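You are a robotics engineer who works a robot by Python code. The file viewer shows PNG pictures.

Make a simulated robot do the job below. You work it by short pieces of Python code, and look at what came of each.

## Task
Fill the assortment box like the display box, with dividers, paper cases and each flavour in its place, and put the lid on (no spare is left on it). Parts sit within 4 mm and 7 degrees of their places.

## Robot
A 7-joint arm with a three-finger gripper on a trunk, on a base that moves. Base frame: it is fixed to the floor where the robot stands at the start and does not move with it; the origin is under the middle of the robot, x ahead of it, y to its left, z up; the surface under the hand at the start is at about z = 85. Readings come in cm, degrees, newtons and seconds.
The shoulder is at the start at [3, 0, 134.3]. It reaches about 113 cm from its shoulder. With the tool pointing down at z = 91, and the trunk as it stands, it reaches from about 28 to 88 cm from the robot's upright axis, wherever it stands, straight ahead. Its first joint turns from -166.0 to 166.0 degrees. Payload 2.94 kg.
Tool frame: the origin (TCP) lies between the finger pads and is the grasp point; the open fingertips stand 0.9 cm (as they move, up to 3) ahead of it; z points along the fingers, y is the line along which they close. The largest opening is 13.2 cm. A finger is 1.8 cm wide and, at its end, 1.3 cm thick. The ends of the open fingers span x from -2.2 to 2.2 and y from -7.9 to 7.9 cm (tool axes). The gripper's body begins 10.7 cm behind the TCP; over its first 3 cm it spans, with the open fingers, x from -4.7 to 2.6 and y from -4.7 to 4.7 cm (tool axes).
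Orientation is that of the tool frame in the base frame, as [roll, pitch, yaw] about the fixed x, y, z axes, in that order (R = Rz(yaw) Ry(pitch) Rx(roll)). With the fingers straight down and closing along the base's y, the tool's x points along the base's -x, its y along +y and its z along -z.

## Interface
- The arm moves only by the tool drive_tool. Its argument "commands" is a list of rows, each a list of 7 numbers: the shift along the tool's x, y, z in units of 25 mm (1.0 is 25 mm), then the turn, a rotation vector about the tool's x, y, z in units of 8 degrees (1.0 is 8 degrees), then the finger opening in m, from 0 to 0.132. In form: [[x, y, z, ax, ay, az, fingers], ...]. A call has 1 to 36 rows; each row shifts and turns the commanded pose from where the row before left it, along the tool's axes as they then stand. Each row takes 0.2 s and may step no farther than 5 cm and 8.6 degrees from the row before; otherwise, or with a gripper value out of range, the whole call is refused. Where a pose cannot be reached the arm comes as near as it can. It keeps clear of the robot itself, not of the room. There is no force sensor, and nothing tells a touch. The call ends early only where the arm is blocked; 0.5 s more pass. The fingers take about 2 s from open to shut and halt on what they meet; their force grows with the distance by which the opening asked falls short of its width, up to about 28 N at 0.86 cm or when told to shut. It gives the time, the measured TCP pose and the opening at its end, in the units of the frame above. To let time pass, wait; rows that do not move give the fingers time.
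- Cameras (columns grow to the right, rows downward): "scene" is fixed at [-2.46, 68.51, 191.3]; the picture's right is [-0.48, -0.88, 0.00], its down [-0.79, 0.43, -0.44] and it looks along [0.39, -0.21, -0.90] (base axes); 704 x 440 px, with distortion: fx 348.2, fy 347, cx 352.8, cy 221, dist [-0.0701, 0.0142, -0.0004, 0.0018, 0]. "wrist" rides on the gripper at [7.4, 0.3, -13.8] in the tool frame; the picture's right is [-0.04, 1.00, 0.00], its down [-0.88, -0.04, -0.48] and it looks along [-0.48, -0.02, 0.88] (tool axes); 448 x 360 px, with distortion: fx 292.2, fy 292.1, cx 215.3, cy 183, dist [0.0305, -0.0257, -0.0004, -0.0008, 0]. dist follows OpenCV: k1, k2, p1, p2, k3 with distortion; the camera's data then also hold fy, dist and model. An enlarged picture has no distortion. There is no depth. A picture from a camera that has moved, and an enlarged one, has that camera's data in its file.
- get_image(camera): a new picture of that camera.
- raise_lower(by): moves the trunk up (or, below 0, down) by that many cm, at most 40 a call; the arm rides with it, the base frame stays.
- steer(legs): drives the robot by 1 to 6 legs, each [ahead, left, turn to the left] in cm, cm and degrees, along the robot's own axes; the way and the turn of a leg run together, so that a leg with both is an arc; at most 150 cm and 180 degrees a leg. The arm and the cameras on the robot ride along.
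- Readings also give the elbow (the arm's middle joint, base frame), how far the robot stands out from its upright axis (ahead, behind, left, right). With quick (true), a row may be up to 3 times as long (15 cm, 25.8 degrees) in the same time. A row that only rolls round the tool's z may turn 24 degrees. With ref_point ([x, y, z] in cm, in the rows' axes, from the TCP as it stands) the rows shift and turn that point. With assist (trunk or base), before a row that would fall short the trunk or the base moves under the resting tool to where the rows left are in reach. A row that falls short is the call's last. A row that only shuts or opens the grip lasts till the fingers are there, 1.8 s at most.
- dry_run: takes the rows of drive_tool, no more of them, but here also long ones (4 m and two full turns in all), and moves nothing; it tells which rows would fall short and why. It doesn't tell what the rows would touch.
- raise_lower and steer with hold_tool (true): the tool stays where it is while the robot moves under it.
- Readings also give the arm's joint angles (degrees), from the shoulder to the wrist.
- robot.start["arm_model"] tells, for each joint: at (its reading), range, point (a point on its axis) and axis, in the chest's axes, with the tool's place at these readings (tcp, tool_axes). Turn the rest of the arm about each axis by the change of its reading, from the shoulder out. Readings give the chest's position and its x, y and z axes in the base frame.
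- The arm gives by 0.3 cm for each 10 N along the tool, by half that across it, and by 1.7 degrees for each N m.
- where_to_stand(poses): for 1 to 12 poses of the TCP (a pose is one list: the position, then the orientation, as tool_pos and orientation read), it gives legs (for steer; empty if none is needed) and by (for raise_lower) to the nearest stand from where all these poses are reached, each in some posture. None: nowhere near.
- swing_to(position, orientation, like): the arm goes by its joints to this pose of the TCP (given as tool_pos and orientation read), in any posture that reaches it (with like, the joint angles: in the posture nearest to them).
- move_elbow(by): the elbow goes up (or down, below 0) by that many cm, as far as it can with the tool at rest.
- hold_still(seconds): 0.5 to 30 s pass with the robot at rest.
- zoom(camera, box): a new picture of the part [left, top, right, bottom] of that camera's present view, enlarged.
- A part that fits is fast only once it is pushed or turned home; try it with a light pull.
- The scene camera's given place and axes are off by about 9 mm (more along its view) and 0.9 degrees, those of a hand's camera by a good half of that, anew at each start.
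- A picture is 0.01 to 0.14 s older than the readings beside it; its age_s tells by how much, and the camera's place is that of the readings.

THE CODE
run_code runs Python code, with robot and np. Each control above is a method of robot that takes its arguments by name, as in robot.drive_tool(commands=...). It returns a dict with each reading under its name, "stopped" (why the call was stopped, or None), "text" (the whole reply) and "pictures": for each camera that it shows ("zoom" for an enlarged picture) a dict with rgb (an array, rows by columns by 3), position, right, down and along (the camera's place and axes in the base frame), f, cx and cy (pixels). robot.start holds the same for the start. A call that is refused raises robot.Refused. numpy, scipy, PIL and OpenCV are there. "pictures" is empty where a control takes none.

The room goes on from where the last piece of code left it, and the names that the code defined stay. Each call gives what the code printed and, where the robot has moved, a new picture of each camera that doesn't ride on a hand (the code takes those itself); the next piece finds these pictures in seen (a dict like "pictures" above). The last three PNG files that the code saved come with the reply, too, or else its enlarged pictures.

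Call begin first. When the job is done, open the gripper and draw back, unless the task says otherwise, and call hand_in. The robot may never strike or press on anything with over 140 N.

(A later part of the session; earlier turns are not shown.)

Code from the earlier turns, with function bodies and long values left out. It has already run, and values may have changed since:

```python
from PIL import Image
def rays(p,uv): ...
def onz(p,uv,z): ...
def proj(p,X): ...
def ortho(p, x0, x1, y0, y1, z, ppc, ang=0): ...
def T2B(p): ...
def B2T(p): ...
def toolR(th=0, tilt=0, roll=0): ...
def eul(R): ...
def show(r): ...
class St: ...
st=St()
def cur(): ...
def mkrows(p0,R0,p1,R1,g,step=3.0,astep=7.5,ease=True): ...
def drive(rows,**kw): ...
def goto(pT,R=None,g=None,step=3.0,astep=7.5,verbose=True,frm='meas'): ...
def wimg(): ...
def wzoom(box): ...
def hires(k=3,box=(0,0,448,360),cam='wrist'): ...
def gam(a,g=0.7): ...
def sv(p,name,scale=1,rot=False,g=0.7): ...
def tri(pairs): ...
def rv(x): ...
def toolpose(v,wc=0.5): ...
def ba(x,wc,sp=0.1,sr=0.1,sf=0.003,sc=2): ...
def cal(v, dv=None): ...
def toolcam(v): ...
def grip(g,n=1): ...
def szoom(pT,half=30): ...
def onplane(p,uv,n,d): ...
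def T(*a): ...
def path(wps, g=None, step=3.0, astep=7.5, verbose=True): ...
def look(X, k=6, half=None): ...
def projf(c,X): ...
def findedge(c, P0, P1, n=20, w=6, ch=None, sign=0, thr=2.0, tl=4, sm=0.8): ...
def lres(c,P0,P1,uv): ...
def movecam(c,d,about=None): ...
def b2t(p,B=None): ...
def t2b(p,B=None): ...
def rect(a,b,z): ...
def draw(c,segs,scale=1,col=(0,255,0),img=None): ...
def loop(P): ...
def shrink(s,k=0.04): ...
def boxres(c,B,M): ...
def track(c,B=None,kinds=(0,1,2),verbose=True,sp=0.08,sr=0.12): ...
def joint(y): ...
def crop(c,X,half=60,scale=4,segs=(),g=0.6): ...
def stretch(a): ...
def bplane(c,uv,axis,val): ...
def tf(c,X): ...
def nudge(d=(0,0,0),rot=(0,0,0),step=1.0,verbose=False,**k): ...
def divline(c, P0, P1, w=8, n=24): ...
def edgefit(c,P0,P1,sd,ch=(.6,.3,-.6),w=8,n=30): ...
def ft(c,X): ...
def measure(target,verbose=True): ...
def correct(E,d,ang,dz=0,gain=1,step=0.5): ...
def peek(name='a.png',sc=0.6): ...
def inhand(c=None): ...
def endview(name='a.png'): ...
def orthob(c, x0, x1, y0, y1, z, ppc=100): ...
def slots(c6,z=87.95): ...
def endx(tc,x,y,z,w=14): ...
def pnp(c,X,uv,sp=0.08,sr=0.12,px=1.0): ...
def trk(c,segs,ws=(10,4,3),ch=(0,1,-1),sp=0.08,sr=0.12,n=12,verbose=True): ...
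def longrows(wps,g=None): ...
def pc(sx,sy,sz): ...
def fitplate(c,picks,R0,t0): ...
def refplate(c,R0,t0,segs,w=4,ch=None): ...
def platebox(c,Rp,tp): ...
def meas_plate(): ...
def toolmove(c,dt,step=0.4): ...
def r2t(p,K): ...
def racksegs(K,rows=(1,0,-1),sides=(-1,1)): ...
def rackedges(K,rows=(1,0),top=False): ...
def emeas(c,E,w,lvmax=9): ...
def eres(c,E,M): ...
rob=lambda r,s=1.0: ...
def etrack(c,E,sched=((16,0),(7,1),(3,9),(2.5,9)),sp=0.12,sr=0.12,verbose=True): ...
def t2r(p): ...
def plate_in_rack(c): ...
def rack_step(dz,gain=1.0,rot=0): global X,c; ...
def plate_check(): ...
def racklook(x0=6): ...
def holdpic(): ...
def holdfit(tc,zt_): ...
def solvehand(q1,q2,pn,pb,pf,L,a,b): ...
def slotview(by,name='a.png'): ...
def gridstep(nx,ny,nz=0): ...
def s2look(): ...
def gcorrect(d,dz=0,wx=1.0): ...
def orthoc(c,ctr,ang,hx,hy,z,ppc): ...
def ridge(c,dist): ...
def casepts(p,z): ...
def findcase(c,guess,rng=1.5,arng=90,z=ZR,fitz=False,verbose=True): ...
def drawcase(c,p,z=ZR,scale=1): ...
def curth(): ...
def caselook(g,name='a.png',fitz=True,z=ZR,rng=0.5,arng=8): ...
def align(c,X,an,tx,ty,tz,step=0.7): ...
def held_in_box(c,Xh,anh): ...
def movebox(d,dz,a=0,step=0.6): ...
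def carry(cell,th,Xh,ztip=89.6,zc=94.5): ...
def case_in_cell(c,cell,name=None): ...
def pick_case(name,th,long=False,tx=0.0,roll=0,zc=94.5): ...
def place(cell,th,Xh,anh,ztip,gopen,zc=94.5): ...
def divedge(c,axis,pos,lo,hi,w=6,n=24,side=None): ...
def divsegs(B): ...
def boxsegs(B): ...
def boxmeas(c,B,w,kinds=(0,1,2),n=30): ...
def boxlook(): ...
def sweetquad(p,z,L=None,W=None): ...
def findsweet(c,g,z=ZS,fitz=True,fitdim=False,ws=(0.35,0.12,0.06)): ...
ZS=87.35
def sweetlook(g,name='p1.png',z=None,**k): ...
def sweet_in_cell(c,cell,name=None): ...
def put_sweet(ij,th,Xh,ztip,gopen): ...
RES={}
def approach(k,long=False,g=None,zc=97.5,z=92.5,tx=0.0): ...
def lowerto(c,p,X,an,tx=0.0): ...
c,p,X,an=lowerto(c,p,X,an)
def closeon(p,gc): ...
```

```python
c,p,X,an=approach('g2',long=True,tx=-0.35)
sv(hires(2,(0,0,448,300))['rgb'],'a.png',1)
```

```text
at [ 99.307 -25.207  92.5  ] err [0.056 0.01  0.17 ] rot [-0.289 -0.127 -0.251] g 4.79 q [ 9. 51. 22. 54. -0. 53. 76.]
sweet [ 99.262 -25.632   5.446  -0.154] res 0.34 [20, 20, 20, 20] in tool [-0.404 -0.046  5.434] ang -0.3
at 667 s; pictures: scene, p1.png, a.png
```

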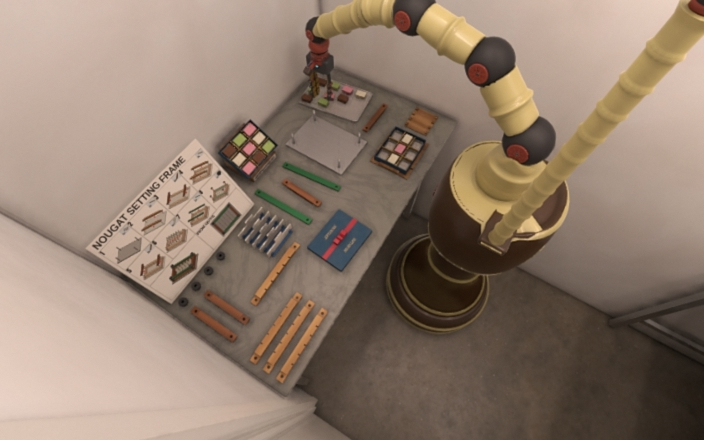

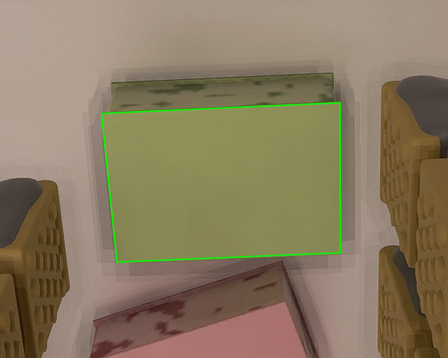

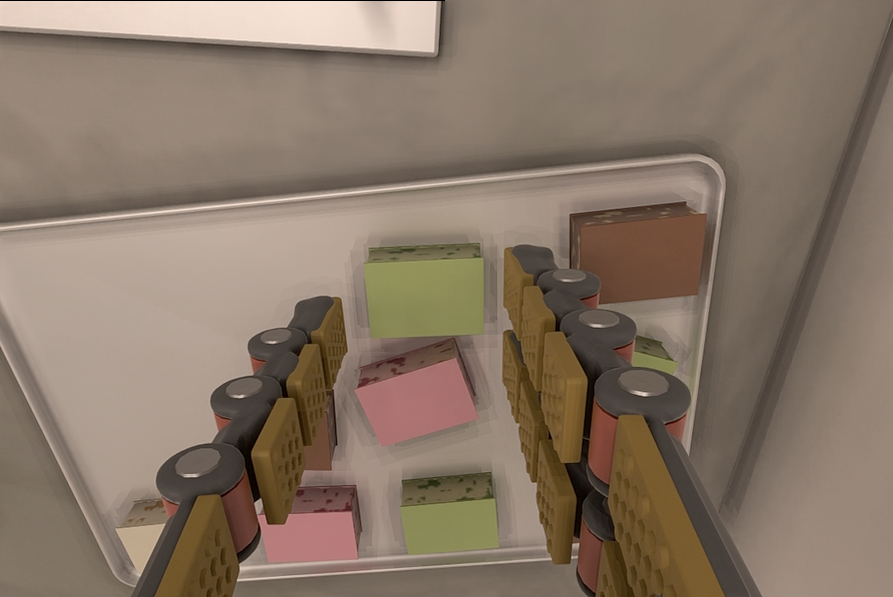

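```python
c,p,X,an=lowerto(c,p,X,an,tx=-0.35)
sv(hires(2,(0,0,448,300))['rgb'],'a.png',1)
```

```text
sweet [ 99.265 -25.771   5.513  -0.118] res 0.49 [12, 20, 20, 20] in tool [-0.323 -0.204  3.082] ang -0.3
   err [ 0.05  -0.23   0.063]
sweet [ 99.282 -25.69    5.347  -0.127] res 0.57 [20, 20, 20, 20] in tool [-0.405  0.032  2.151] ang -0.1
   err [0.046 0.012 0.145] TCP [ 99.217 -25.251  89.38 ]
at 670 s; pictures: scene, p1.png, a.png
```

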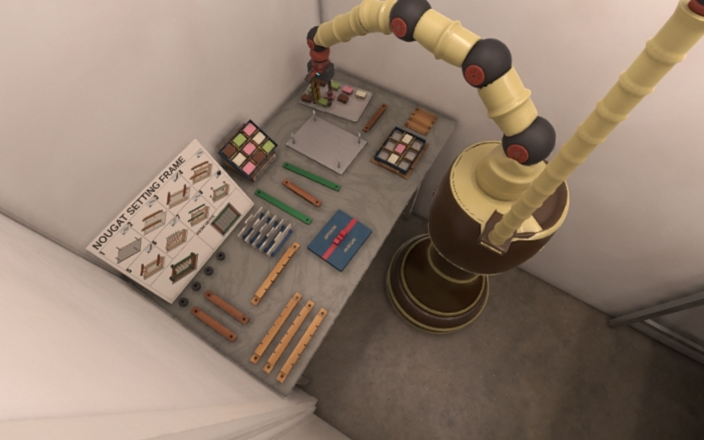

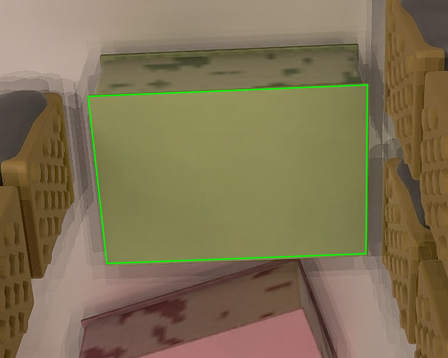

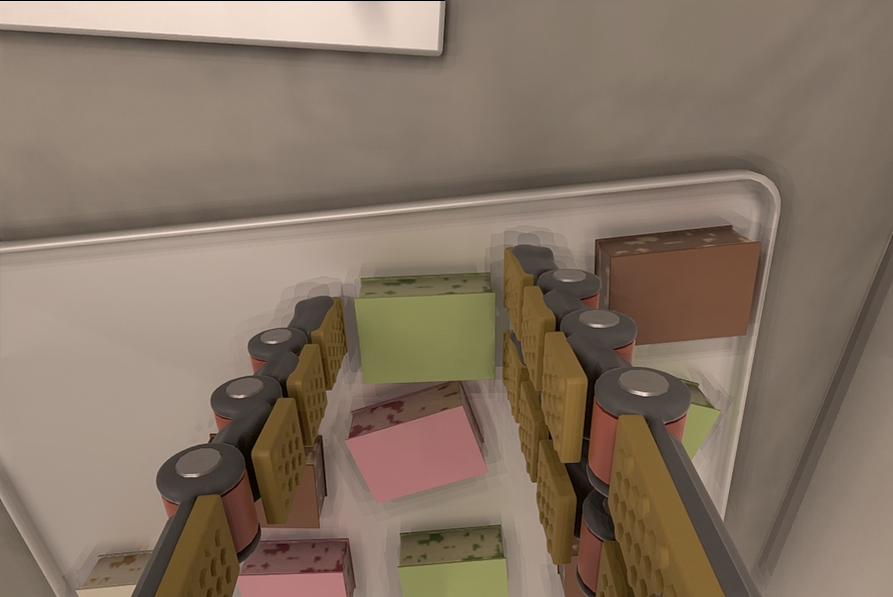

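```python
gridstep(0,0,-1)
X1,X2=closeon(p,3.72)
```

```text
sweet [ 99.252 -25.729   5.382  -0.117] res 0.58 [20, 20, 20, 20] in tool [-0.419  0.041  2.039] ang -0.2
4.04
4.04
sweet [ 98.963 -25.595   5.392   0.073] res 0.14 [0, 20, 9, 20] in tool [-0.2   -0.189  1.847] ang -0.2
at 674 s; pictures: scene, p1.png
```

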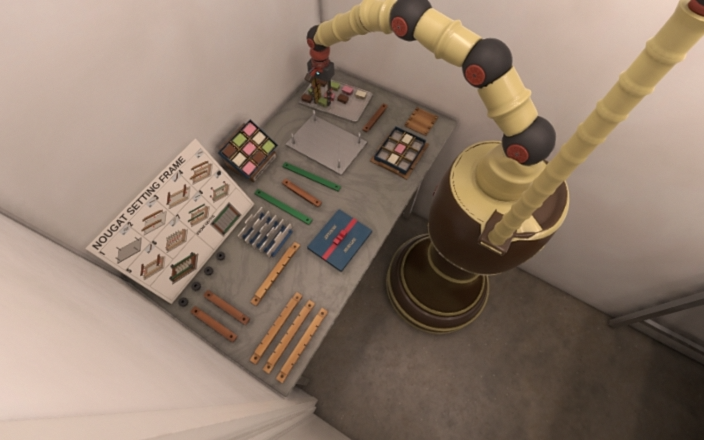

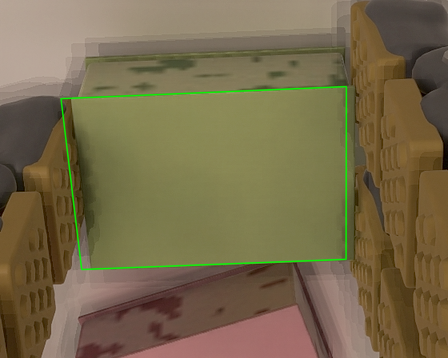

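```python
RES[(1,0)]=put_sweet((1,0),0,np.array([-0.28,-0.06,2.0]),88.1,4.7)
```

```text
at [ 64.513 -20.613  92.25 ] err [-0.128  0.091  0.04 ] rot [-0.098 -0.102 -0.266] g 4.04 q [ 11.   7.  46. 107.   0.  20. -12.]
  box d [-0.024 -0.05  -0.047  0.138 -0.148 -0.026] n 209 res 0.11 [1, 2, 3] [16, 20, 29, 29]
  held at [ 4.278  0.01  90.228] ang 0.02 tip z 89.58
  box d [-0.018  0.01   0.071  0.139 -0.141 -0.025] n 219 res 0.14 [1, 2, 3] [15, 19, 29, 28]
  held at [ 4.386 -0.04  89.046] ang 0.03 tip z 88.39
  box d [-0.01   0.026  0.042  0.17  -0.165 -0.038] n 217 res 0.14 [1, 2, 3] [15, 19, 29, 28]
  held at [ 4.363  0.015 88.725] ang 0.03 tip z 88.07
  box d [-0.027 -0.002  0.057  0.113 -0.018  0.008] n 186 res 0.21 [1, 2, 3] [17, 17, 30]
  sweet in cell [4.4 0. ] off [-0.055  0.017] ang 0.3 top z 87.55 res 0.18 [20, 20, 20, 20]
at 688 s; pictures: scene, a.png
```

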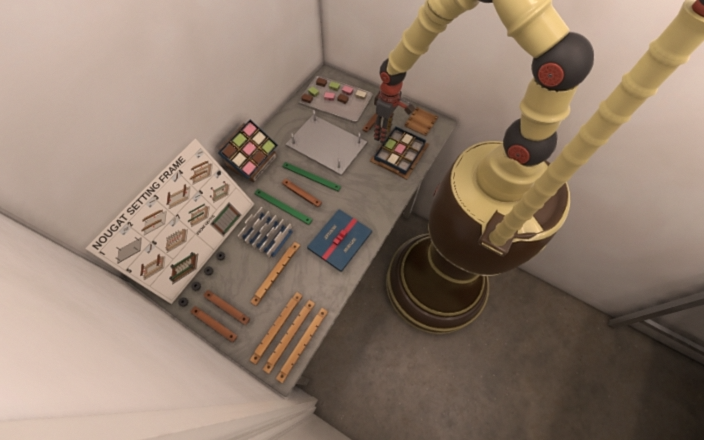

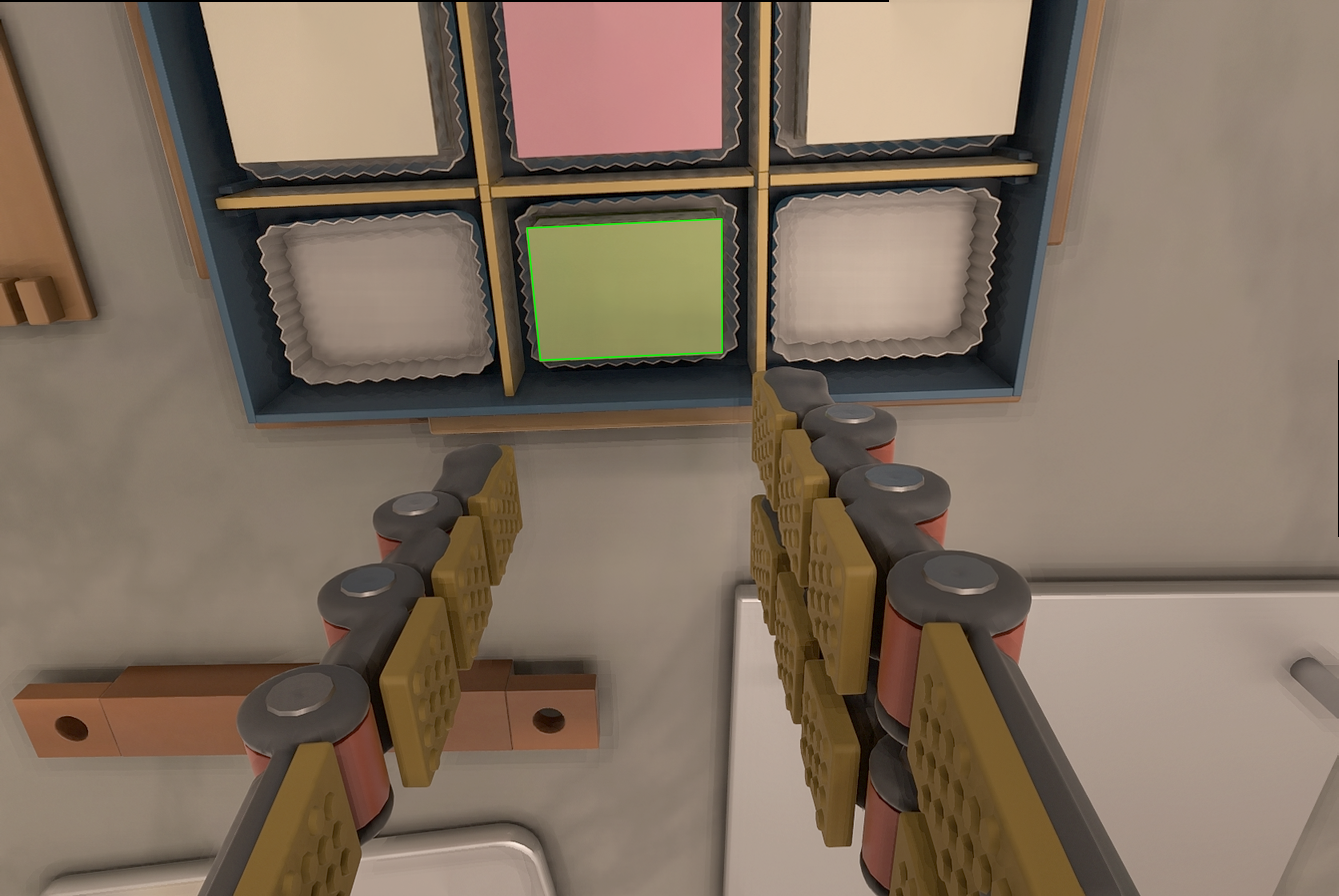

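```python
c,p,X,an=approach('p3')
sv(hires(2,(0,0,448,300))['rgb'],'a.png',1)
```

```text
at [ 99.184 -29.861  92.5  ] err [-0.051 -0.296  0.08 ] rot [-0.223  0.018  0.202] g 3.69 q [ 13.  53.  20.  51.  -0.  55. -35.]
sweet [ 99.154 -29.946  22.549   0.009] res 0.15 [20, 20, 20, 20] in tool [-0.033  0.116  5.148] ang -0.5
at 692 s; pictures: scene, p1.png, a.png
```

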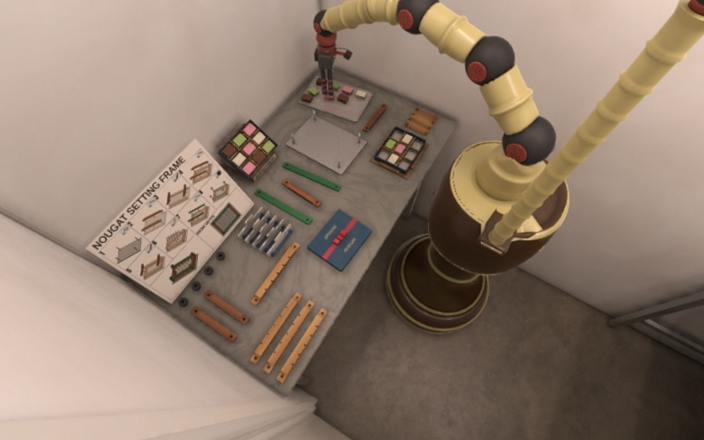

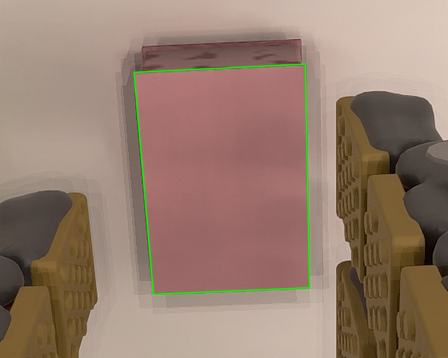

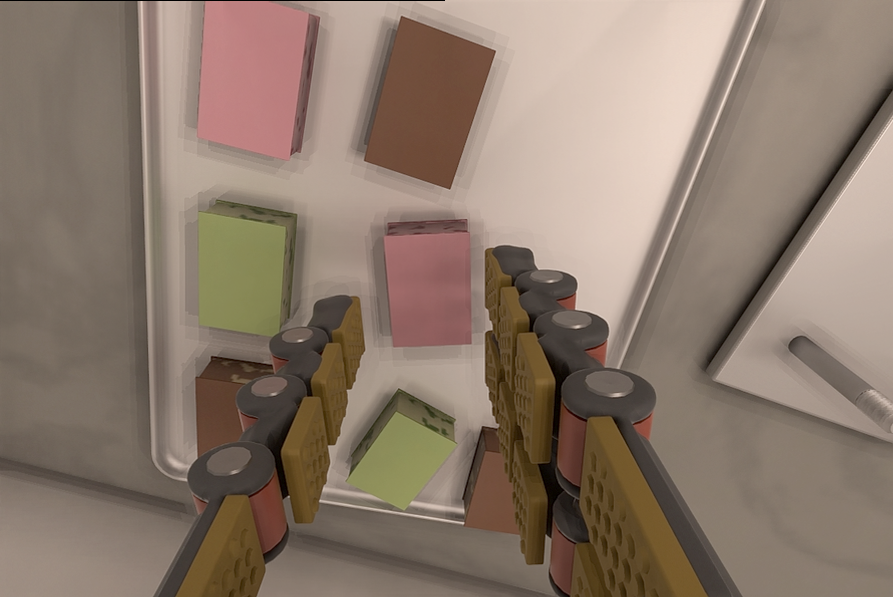

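```python
c,p,X,an=lowerto(c,p,X,an); Image.open('p1.png').save('a.png')
assert abs(X[1]+0.05)<0.2 and abs(an)<1.5 and 1.85<X[2]<2.2
X1,X2=closeon(p,2.5)
```

```text
sweet [ 99.255 -29.92   22.512   0.121] res 0.22 [20, 20, 20, 20] in tool [ 0.026 -0.154  3.287] ang -0.5
   err [ 0.061 -0.118  0.238]
sweet [ 99.258 -29.918  22.528   0.034] res 0.30 [20, 20, 20, 20] in tool [-0.    -0.114  2.05 ] ang -0.5
   err [ 0.055 -0.011  0.175] TCP [ 99.22  -29.826  89.49 ]
sweet [ 99.182 -29.89   22.435   0.023] res 0.29 [20, 20, 20, 20] in tool [-0.01 -0.1   1.95] ang -0.4
2.85
2.85
sweet [ 99.165 -29.951  22.329   0.095] res 0.29 [20, 2, 20, 12] in tool [-0.004 -0.056  1.934] ang -0.3
at 699 s; pictures: scene, a.png, p1.png
```

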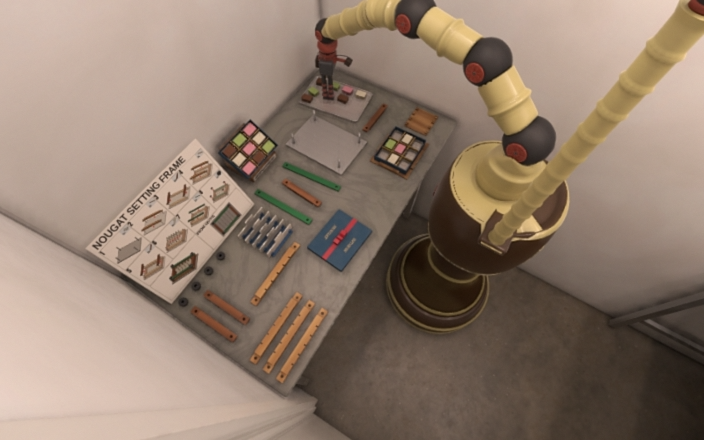

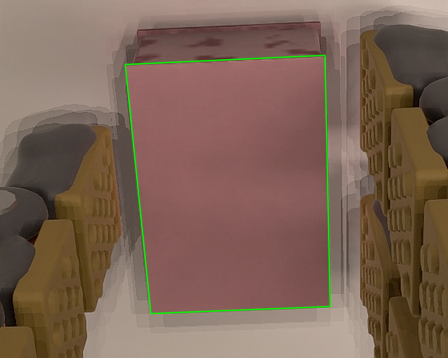

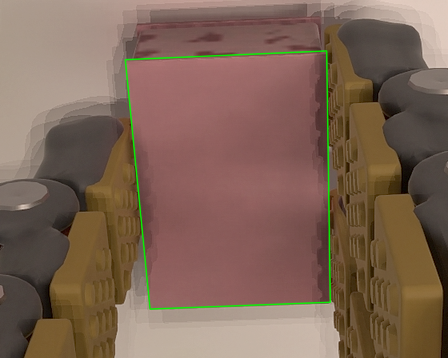

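```python
RES[(1,-1)]=put_sweet((1,-1),-90,np.array([-0.03,-0.06,2.0]),88.62,3.5)
```

```text
at [ 65.078 -26.232  92.25 ] err [ 0.01  -0.192 -0.01 ] rot [-0.203  0.093  0.061] g 2.85 q [ 18.   9.  45. 104.  -0.  22.  70.]
  box d [ 0.01  -0.061 -0.05  -0.013  0.379 -0.16 ] n 160 res 0.21 [0, 2, 3] [6, 30, 20, 15]
  held at [ 4.486 -5.689 90.2  ] ang 0.21 tip z 89.55
  box d [ 0.024  0.024 -0.053 -0.058  0.368 -0.138] n 179 res 0.23 [0, 2, 3] [13, 30, 20, 15]
  held at [ 4.475 -5.541 89.601] ang 0.20 tip z 88.95
  box d [-0.043 -0.011  0.075 -0.047  0.342 -0.129] n 177 res 0.21 [0, 2, 3] [14, 30, 20, 14]
  held at [ 4.441 -5.51  89.351] ang 0.21 tip z 88.70
  box d [ 0.038 -0.029 -0.022  0.081  0.339 -0.11 ] n 174 res 0.20 [0, 2, 3] [30, 14, 14]
  sweet in cell [ 4.4 -5.6] off [0.027 0.015] ang 1.0 top z 87.43 res 0.19 [20, 20, 20, 20]
at 712 s; pictures: scene, a.png
```

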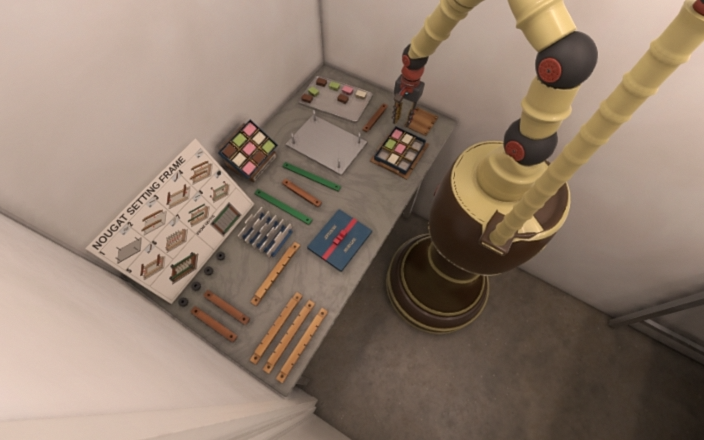

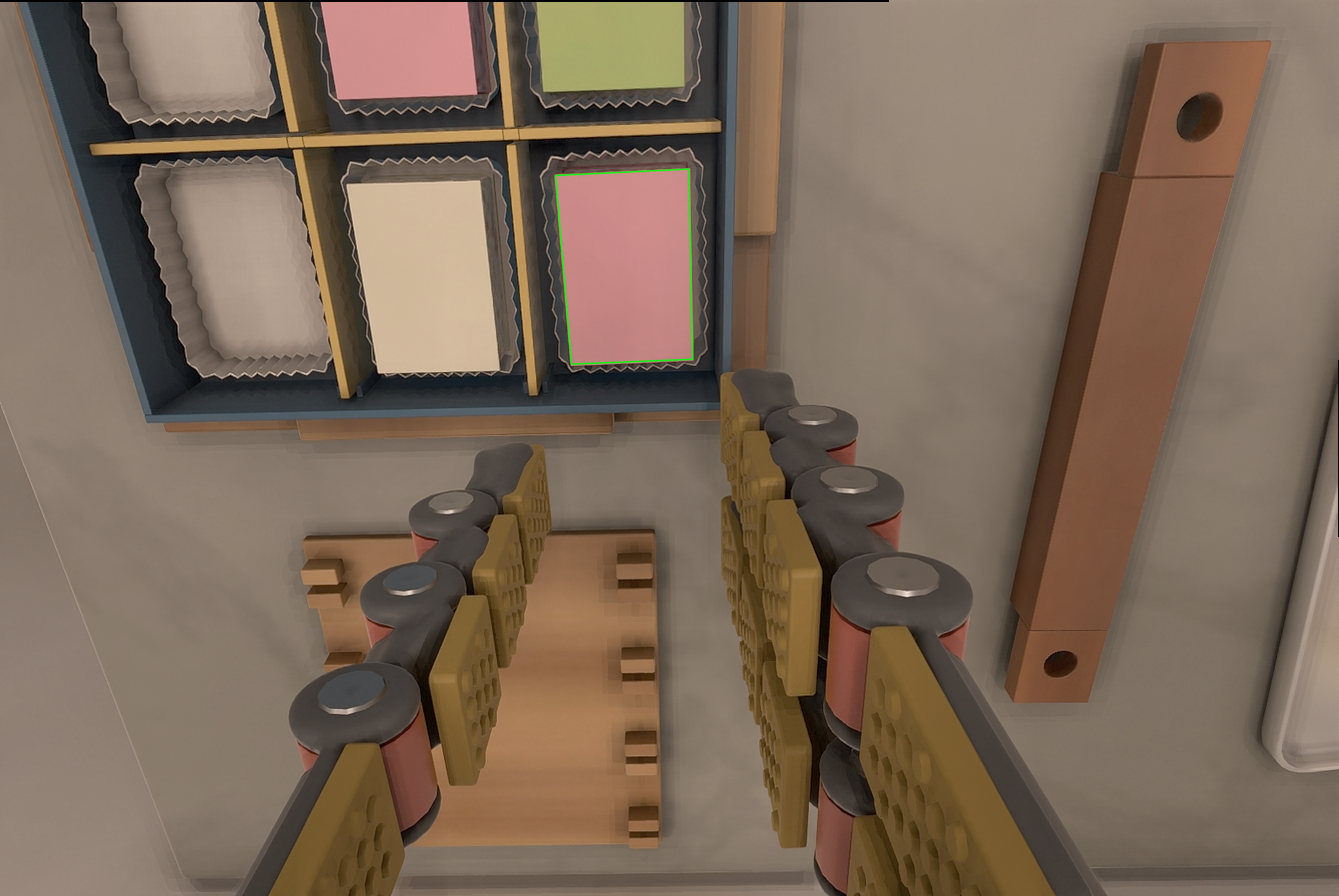

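```python
c,p,X,an=approach('b1',long=True,tx=0.35)
sv(hires(2,(0,0,448,300))['rgb'],'a.png',1)
```

```text
at [ 93.736 -32.246  92.5  ] err [ 0.039 -0.152  0.16 ] rot [-0.095 -0.203 -0.081] g 4.79 q [15. 44. 26. 61.  0. 48. 73.]
sweet [ 93.657 -31.939   1.805  -0.08 ] res 0.18 [20, 20, 20, 20] in tool [ 0.452 -0.105  5.36 ] ang -0.3
at 716 s; pictures: scene, p1.png, a.png
```

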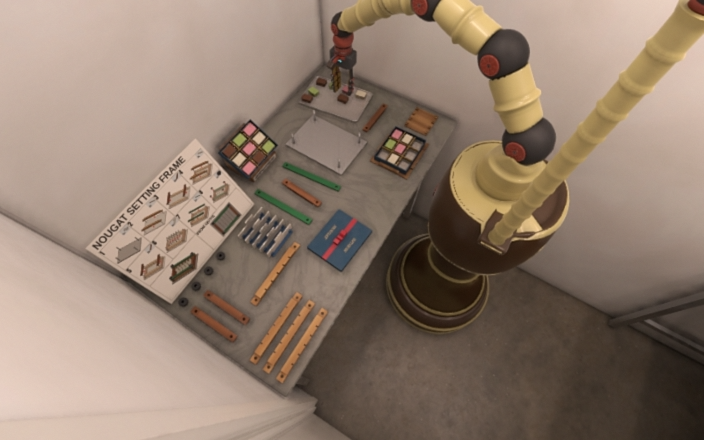

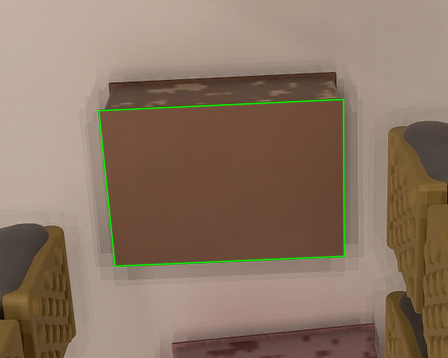

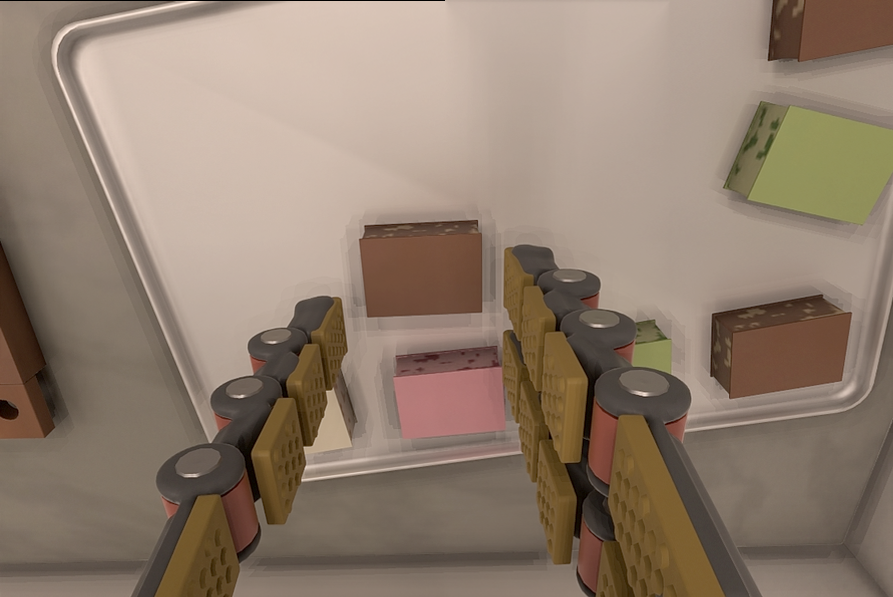

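```python
c,p,X,an=lowerto(c,p,X,an,tx=0.35); Image.open('p1.png').save('a.png')
assert abs(X[1]+0.05)<0.2 and abs(an)<1.5 and 1.85<X[2]<2.2
if X[2]>2.08 and B2T(cur()[0])[2]<=89.44: gridstep(0,0,-1)
X1,X2=closeon(p,3.72)
```

```text
sweet [ 93.782 -31.909   1.794  -0.075] res 0.14 [20, 19, 20, 20] in tool [ 0.364 -0.012  3.136] ang -0.3
   err [ 0.065 -0.19   0.101]
sweet [ 93.688 -31.941   1.761  -0.063] res 0.32 [20, 20, 20, 20] in tool [0.287 0.016 2.068] ang -0.3
   err [-0.083 -0.086  0.087] TCP [ 93.646 -32.22   89.34 ]
sweet [ 93.686 -31.928   1.738  -0.047] res 0.29 [20, 20, 20, 20] in tool [0.291 0.009 2.052] ang -0.3
4.05
4.05
sweet [ 93.702 -31.914   1.378  -0.037] res 0.43 [11, 19, 11, 20] in tool [ 0.323 -0.077  2.061] ang 0.1
at 724 s; pictures: scene, a.png, p1.png
```

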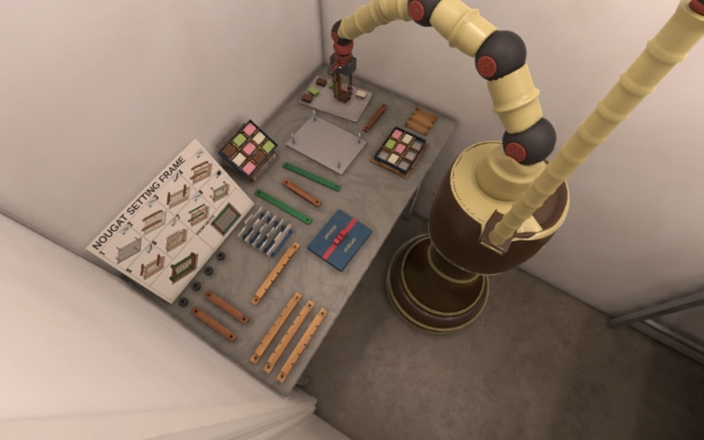

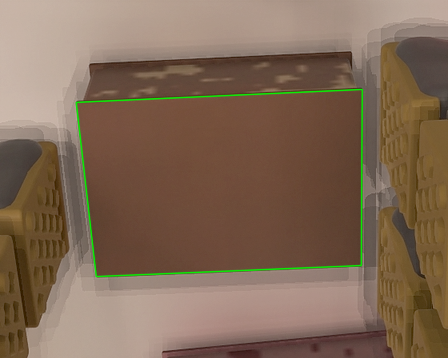

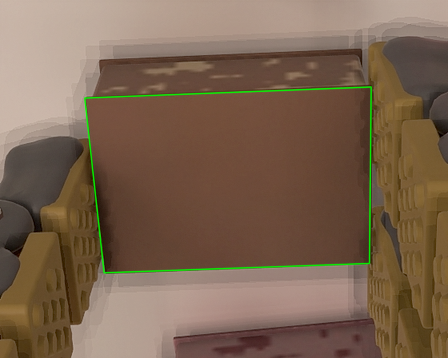

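```python
RES[(-1,0)]=put_sweet((-1,0),0,np.array([0.34,-0.06,2.0]),88.1,4.7)
```

```text
at [ 56.342 -20.811  92.25 ] err [ 0.014 -0.098 -0.03 ] rot [ 0.096  0.202 -0.319] g 4.05 q [ 14.  -1.  50. 117.   0.  14. -15.]
  box d [-0.013 -0.006  0.041 -0.01  -0.125  0.028] n 206 res 0.15 [0, 1, 2, 3] [9, 23, 10, 13]
  held at [-4.519 -0.099 90.251] ang 0.02 tip z 89.60
  box d [-0.029 -0.001  0.015 -0.01  -0.152 -0.013] n 214 res 0.15 [0, 1, 2, 3] [10, 23, 18, 13]
  held at [-4.408 -0.05  89.06 ] ang 0.00 tip z 88.41
  box d [ 0.007  0.068  0.021 -0.059 -0.16   0.005] n 211 res 0.17 [0, 1, 2, 3] [11, 21, 16, 13]
  held at [-4.453  0.037 88.803] ang 0.01 tip z 88.16
  box d [ 0.009 -0.012 -0.075  0.041 -0.119  0.027] n 256 res 0.12 [0, 1, 2, 3] [18, 25, 29, 15]
  sweet in cell [-4.4  0. ] off [0.014 0.017] ang 0.4 top z 87.52 res 0.10 [20, 20, 20, 20]
at 738 s; pictures: scene, a.png
```

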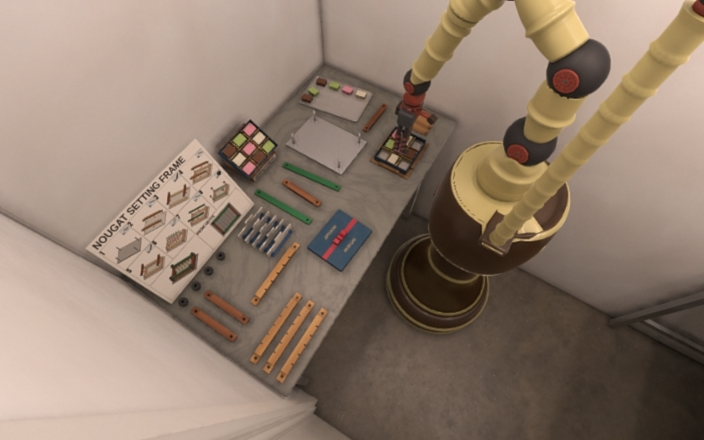

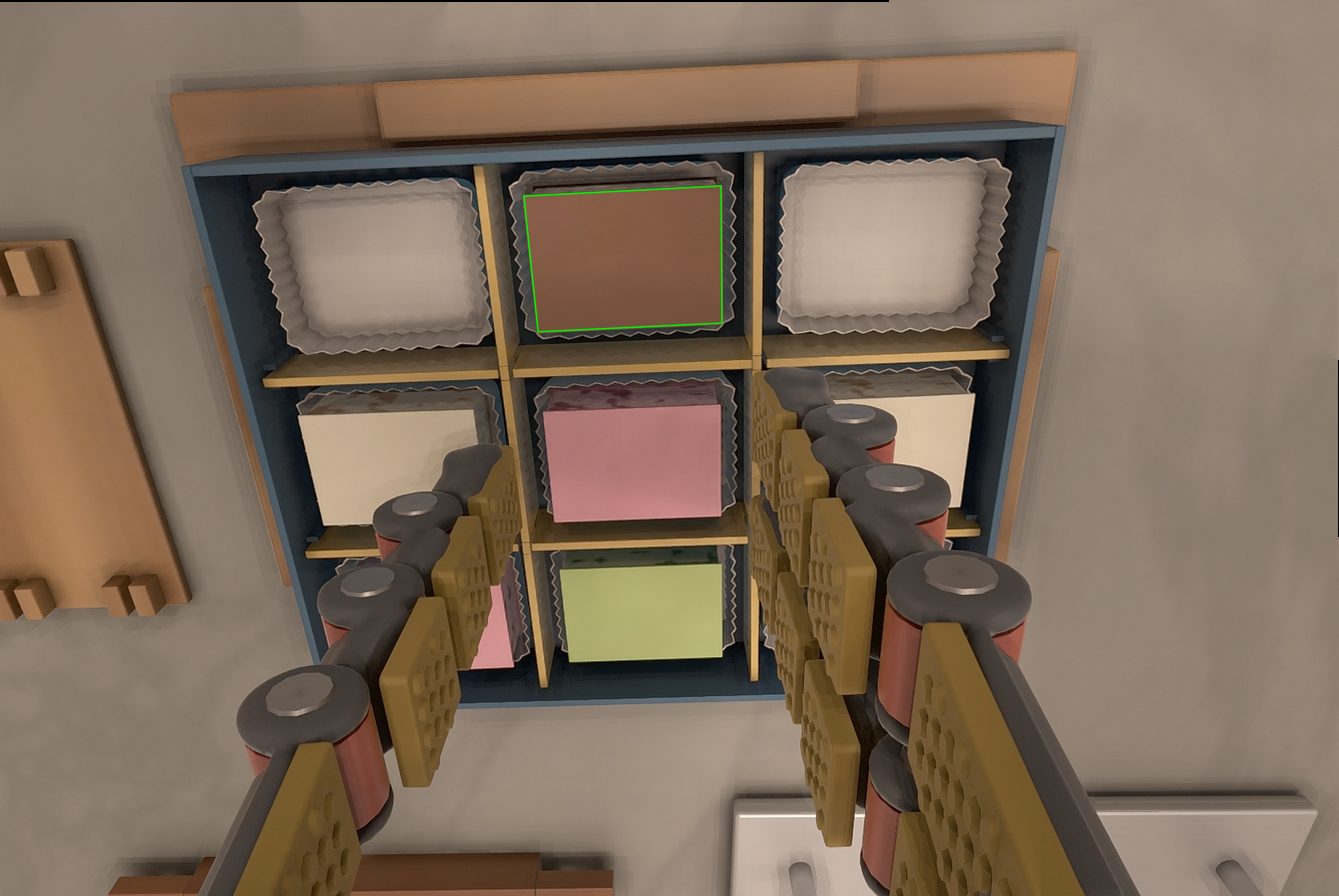

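```python
c,p,X,an=approach('p1')
sv(hires(2,(0,0,448,300))['rgb'],'a.png',1)
```

```text
at [ 94.718 -36.999  92.5  ] err [ 0.056 -0.168 -0.2  ] rot [ 0.008 -0.1   -0.054] g 3.7 q [ 19.  48.  24.  56.   0.  52. -24.]
sweet [ 94.782 -37.055   5.487  -0.056] res 0.15 [20, 20, 20, 20] in tool [0.005 0.15  5.118] ang -0.8
at 743 s; pictures: scene, p1.png, a.png
```

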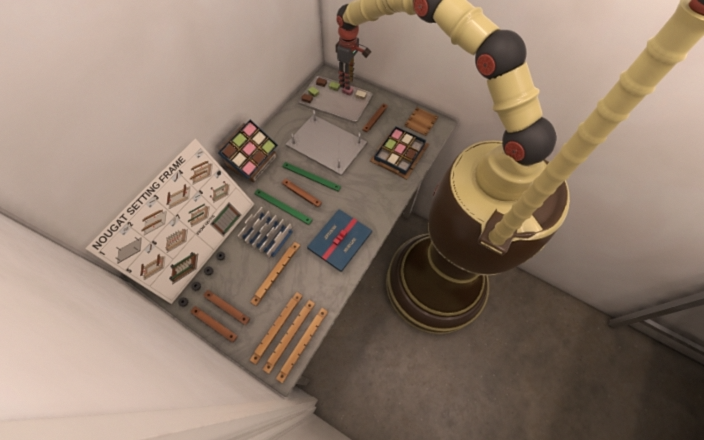

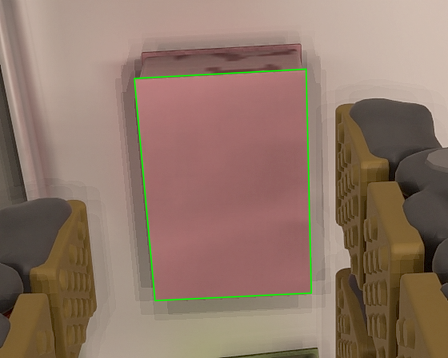

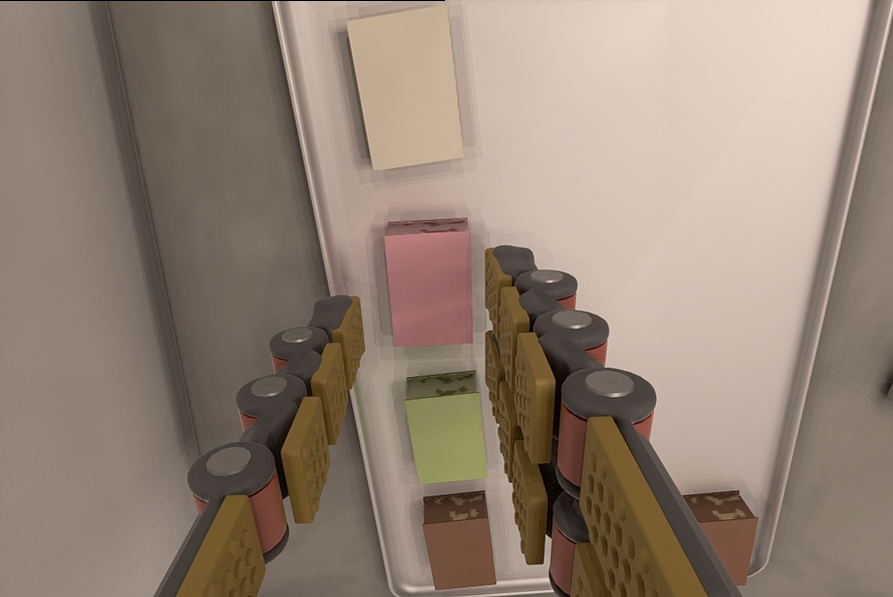

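```python
c,p,X,an=lowerto(c,p,X,an); Image.open('p1.png').save('a.png')
assert abs(X[1]+0.05)<0.2 and abs(an)<1.5 and 1.85<X[2]<2.2
if X[2]>2.08 and B2T(cur()[0])[2]<=89.44: gridstep(0,0,-1)
X1,X2=closeon(p,2.5)
```

```text
sweet [ 94.639 -37.118   5.532  -0.007] res 0.24 [20, 20, 20, 20] in tool [-0.035 -0.151  3.281] ang -0.3
   err [-0.077 -0.153  0.028]
sweet [ 94.661 -37.022   5.582   0.024] res 0.53 [20, 20, 20, 20] in tool [-0.009 -0.061  2.102] ang -0.4
   err [-0.084 -0.193  0.179] TCP [ 94.658 -37.088  89.53 ]
sweet [ 94.793 -37.047   5.578  -0.015] res 0.48 [20, 20, 20, 20] in tool [-0.035 -0.073  2.012] ang -0.4
2.83
2.83
sweet [ 94.562 -37.111   6.107   0.153] res 0.26 [19, 1, 20, 14] in tool [ 0.096 -0.044  1.916] ang -0.4
at 750 s; pictures: scene, a.png, p1.png
```

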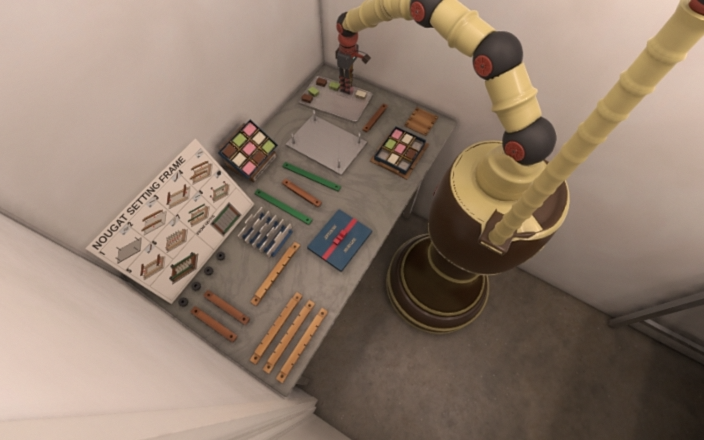

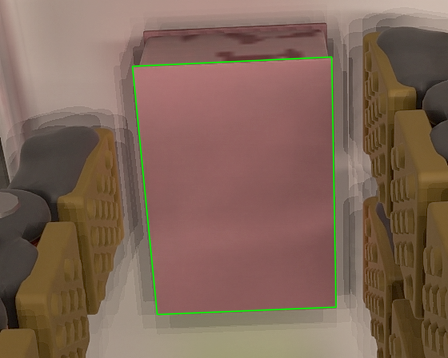

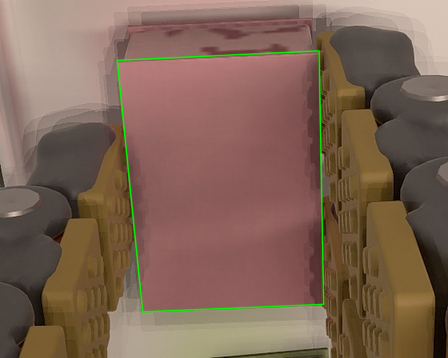

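```python
RES[(-1,1)]=put_sweet((-1,1),-90,np.array([0.05,-0.06,2.0]),88.62,3.5)
```

```text
at [ 56.074 -15.228  92.25 ] err [-0.058  0.012  0.22 ] rot [-0.    -0.    -0.041] g 2.83 q [  4.  -3.  50. 119.   1.  14.  84.]
  box d [ 0.035 -0.032 -0.062 -0.051  0.074  0.006] n 181 res 0.12 [0, 1, 2] [12, 14, 13, 11]
  held at [-4.314  5.618 90.374] ang 0.24 tip z 89.72
  box d [-0.034 -0.021  0.025 -0.021 -0.006 -0.017] n 180 res 0.13 [0, 1, 2] [18, 14, 12, 11]
  held at [-4.271  5.649 89.497] ang 0.21 tip z 88.85
  box d [ 0.008 -0.07   0.006 -0.021  0.04   0.002] n 179 res 0.13 [0, 1, 2] [18, 14, 9, 11]
  held at [-4.398  5.704 89.351] ang 0.22 tip z 88.70
  box d [-0.001 -0.09  -0.035 -0.069  0.069 -0.112] n 249 res 0.10 [0, 1, 2, 3] [26, 16, 20, 18]
  sweet in cell [-4.4  5.6] off [0.043 0.073] ang -0.5 top z 87.44 res 0.12 [20, 20, 20, 20]
at 764 s; pictures: scene, a.png
```

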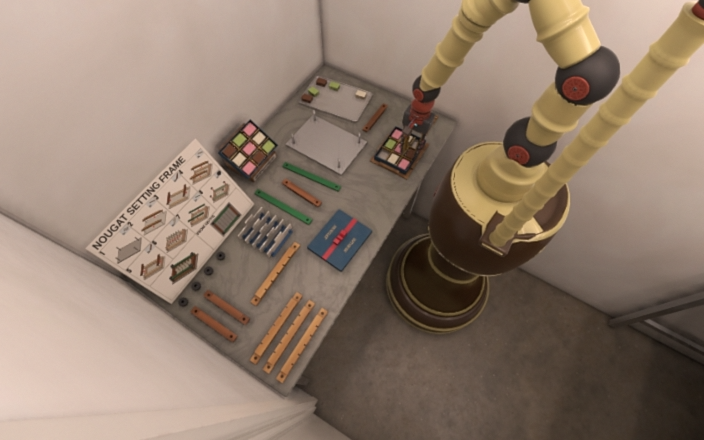

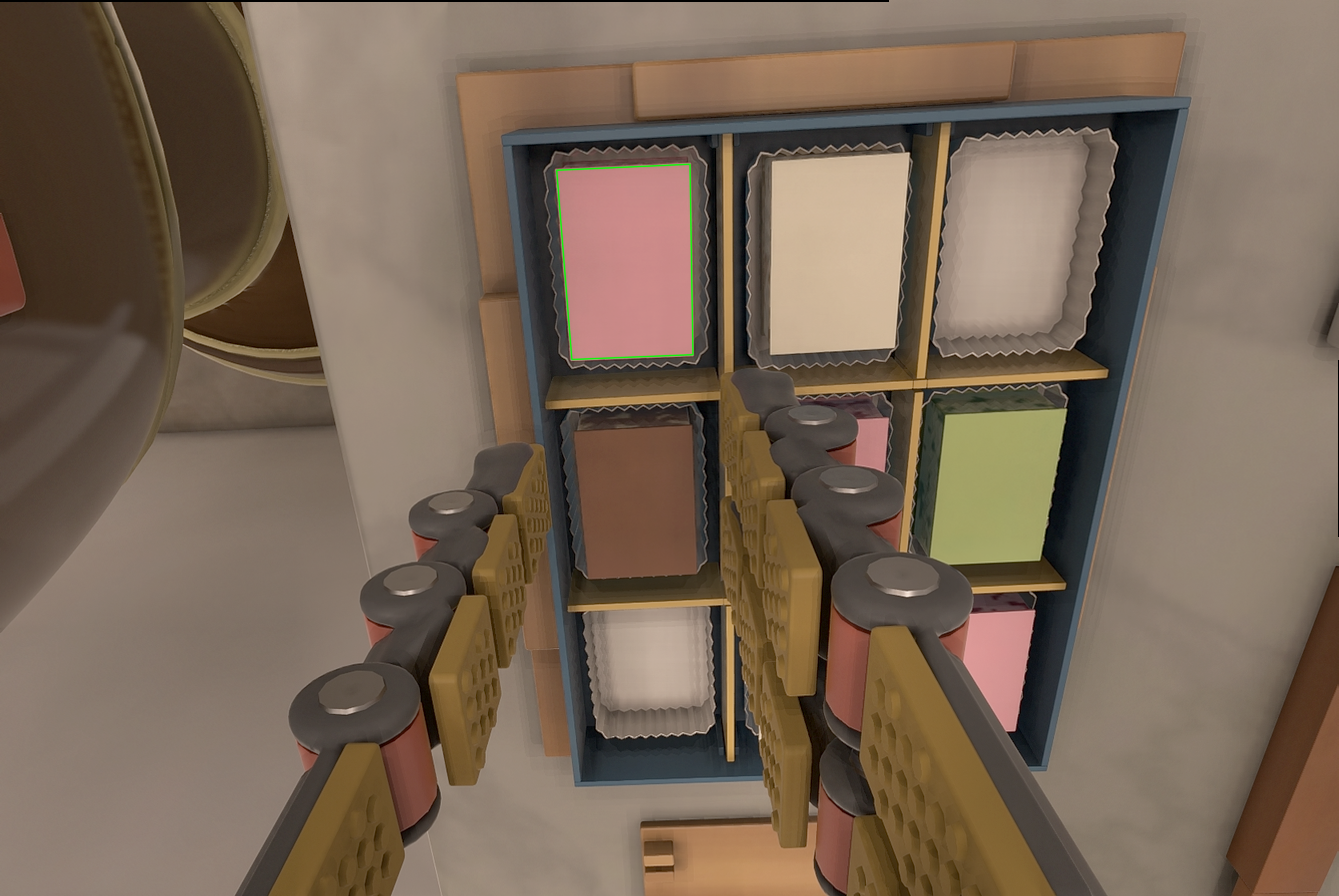

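```python
c,p,X,an=approach('g1')
sv(hires(2,(0,0,448,300))['rgb'],'a.png',1)
```

```text
at [100.848 -36.046  92.5  ] err [ 0.037 -0.295  0.09 ] rot [-0.    -0.    -0.022] g 3.68 q [ 17.  59.  16.  44.   0.  60. -26.]
sweet [100.819 -36.184   9.511   0.001] res 0.17 [20, 20, 20, 20] in tool [0.046 0.083 5.175] ang -0.5
at 770 s; pictures: scene, p1.png, a.png
```

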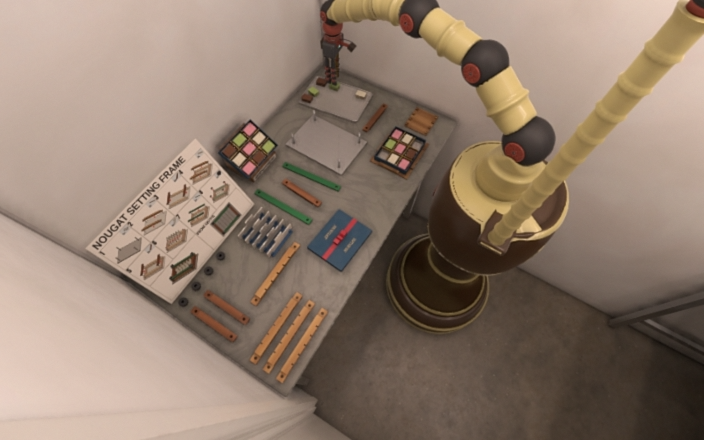

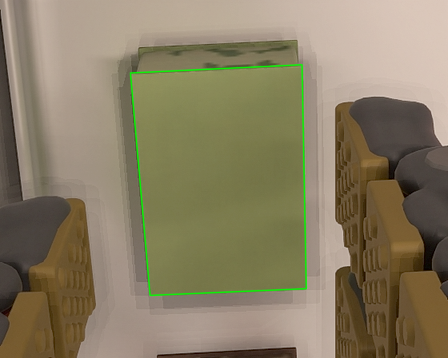

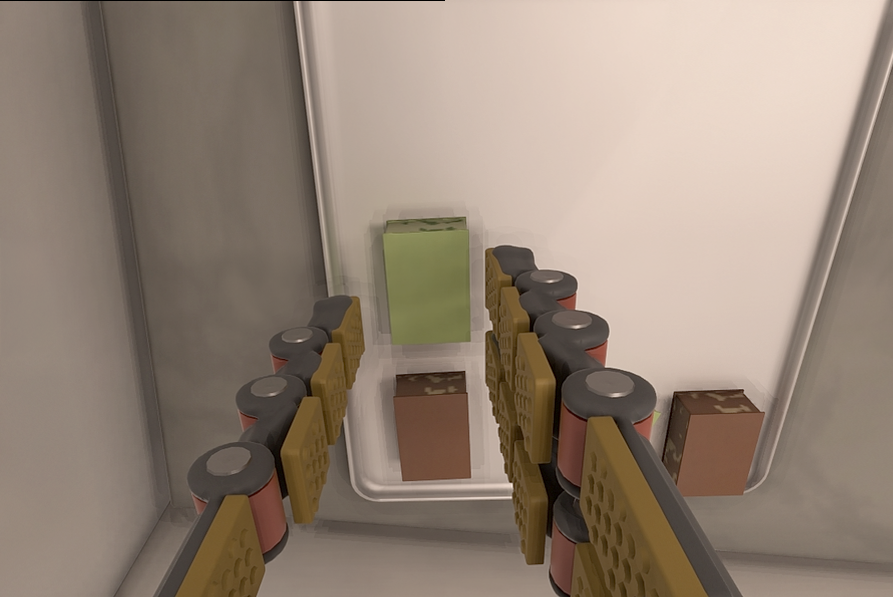

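```python
c,p,X,an=lowerto(c,p,X,an); Image.open('p1.png').save('a.png')
assert abs(X[1]+0.05)<0.2 and abs(an)<1.5 and 1.85<X[2]<2.2
if X[2]>2.08 and B2T(cur()[0])[2]<=89.44: gridstep(0,0,-1)
X1,X2=closeon(p,2.5)
```

```text
sweet [100.763 -36.192   9.527   0.009] res 0.18 [18, 20, 20, 20] in tool [ 0.018 -0.069  3.215] ang -0.5
   err [-0.004 -0.242  0.155]
sweet [100.824 -36.225   9.523  -0.026] res 0.35 [20, 20, 20, 20] in tool [-0.02  -0.132  2.14 ] ang -0.5
   err [ 0.024 -0.216  0.201] TCP [100.793 -36.161  89.56 ]
sweet [100.888 -36.179   9.511   0.025] res 0.35 [20, 20, 20, 20] in tool [-0.018 -0.061  2.031] ang -0.5
2.85
2.85
sweet [100.811 -36.046   9.432   0.136] res 0.20 [20, 2, 20, 19] in tool [-0.054 -0.046  1.999] ang -0.4
at 777 s; pictures: scene, a.png, p1.png
```

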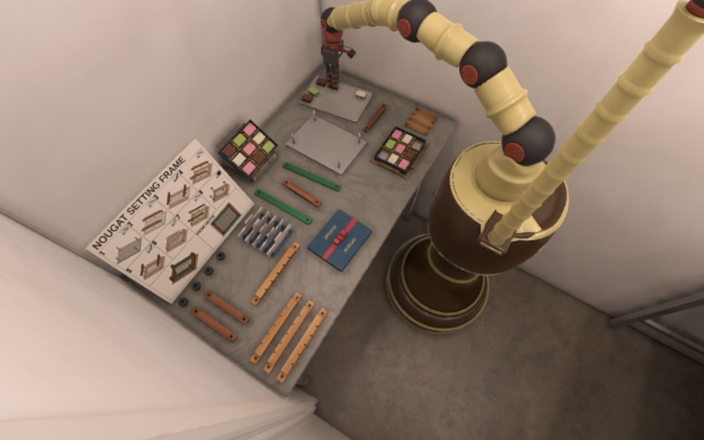

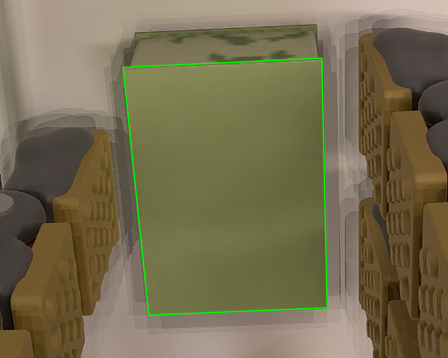

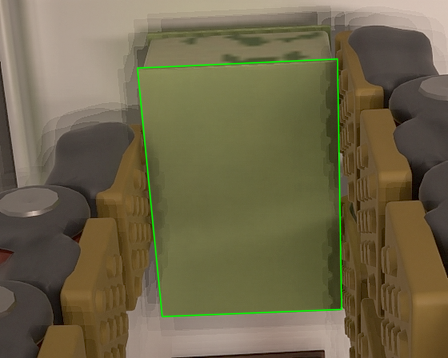

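```python
RES[(-1,-1)]=put_sweet((-1,-1),-90,np.array([-0.05,-0.06,2.0]),88.62,3.5)
```

```text
at [ 56.255 -26.326  92.25 ] err [ 0.069 -0.258  0.09 ] rot [-0.    -0.    -0.264] g 2.85 q [ 22.  -0.  49. 115.   0.  16.  66.]
  box d [ 0.09  -0.028  0.011 -0.047  0.073  0.057] n 159 res 0.14 [0, 2, 3] [30, 12, 20]
  held at [-4.231 -5.69  90.311] ang 0.15 tip z 89.66
  box d [ 0.042 -0.077 -0.091 -0.019  0.006  0.055] n 173 res 0.16 [0, 2, 3] [2, 30, 13, 20]
  held at [-4.307 -5.482 89.495] ang 0.15 tip z 88.84
  box d [ 0.047 -0.06   0.113 -0.057 -0.02   0.052] n 175 res 0.13 [0, 2, 3] [3, 30, 11, 20]
  held at [-4.354 -5.454 89.346] ang 0.16 tip z 88.70
  box d [ 0.039 -0.132 -0.05   0.093 -0.087  0.038] n 163 res 0.23 [0, 2, 3] [30, 14, 14]
  sweet in cell [-4.4 -5.6] off [0.074 0.019] ang 0.1 top z 87.45 res 0.16 [20, 20, 20, 20]
at 791 s; pictures: scene, a.png
```

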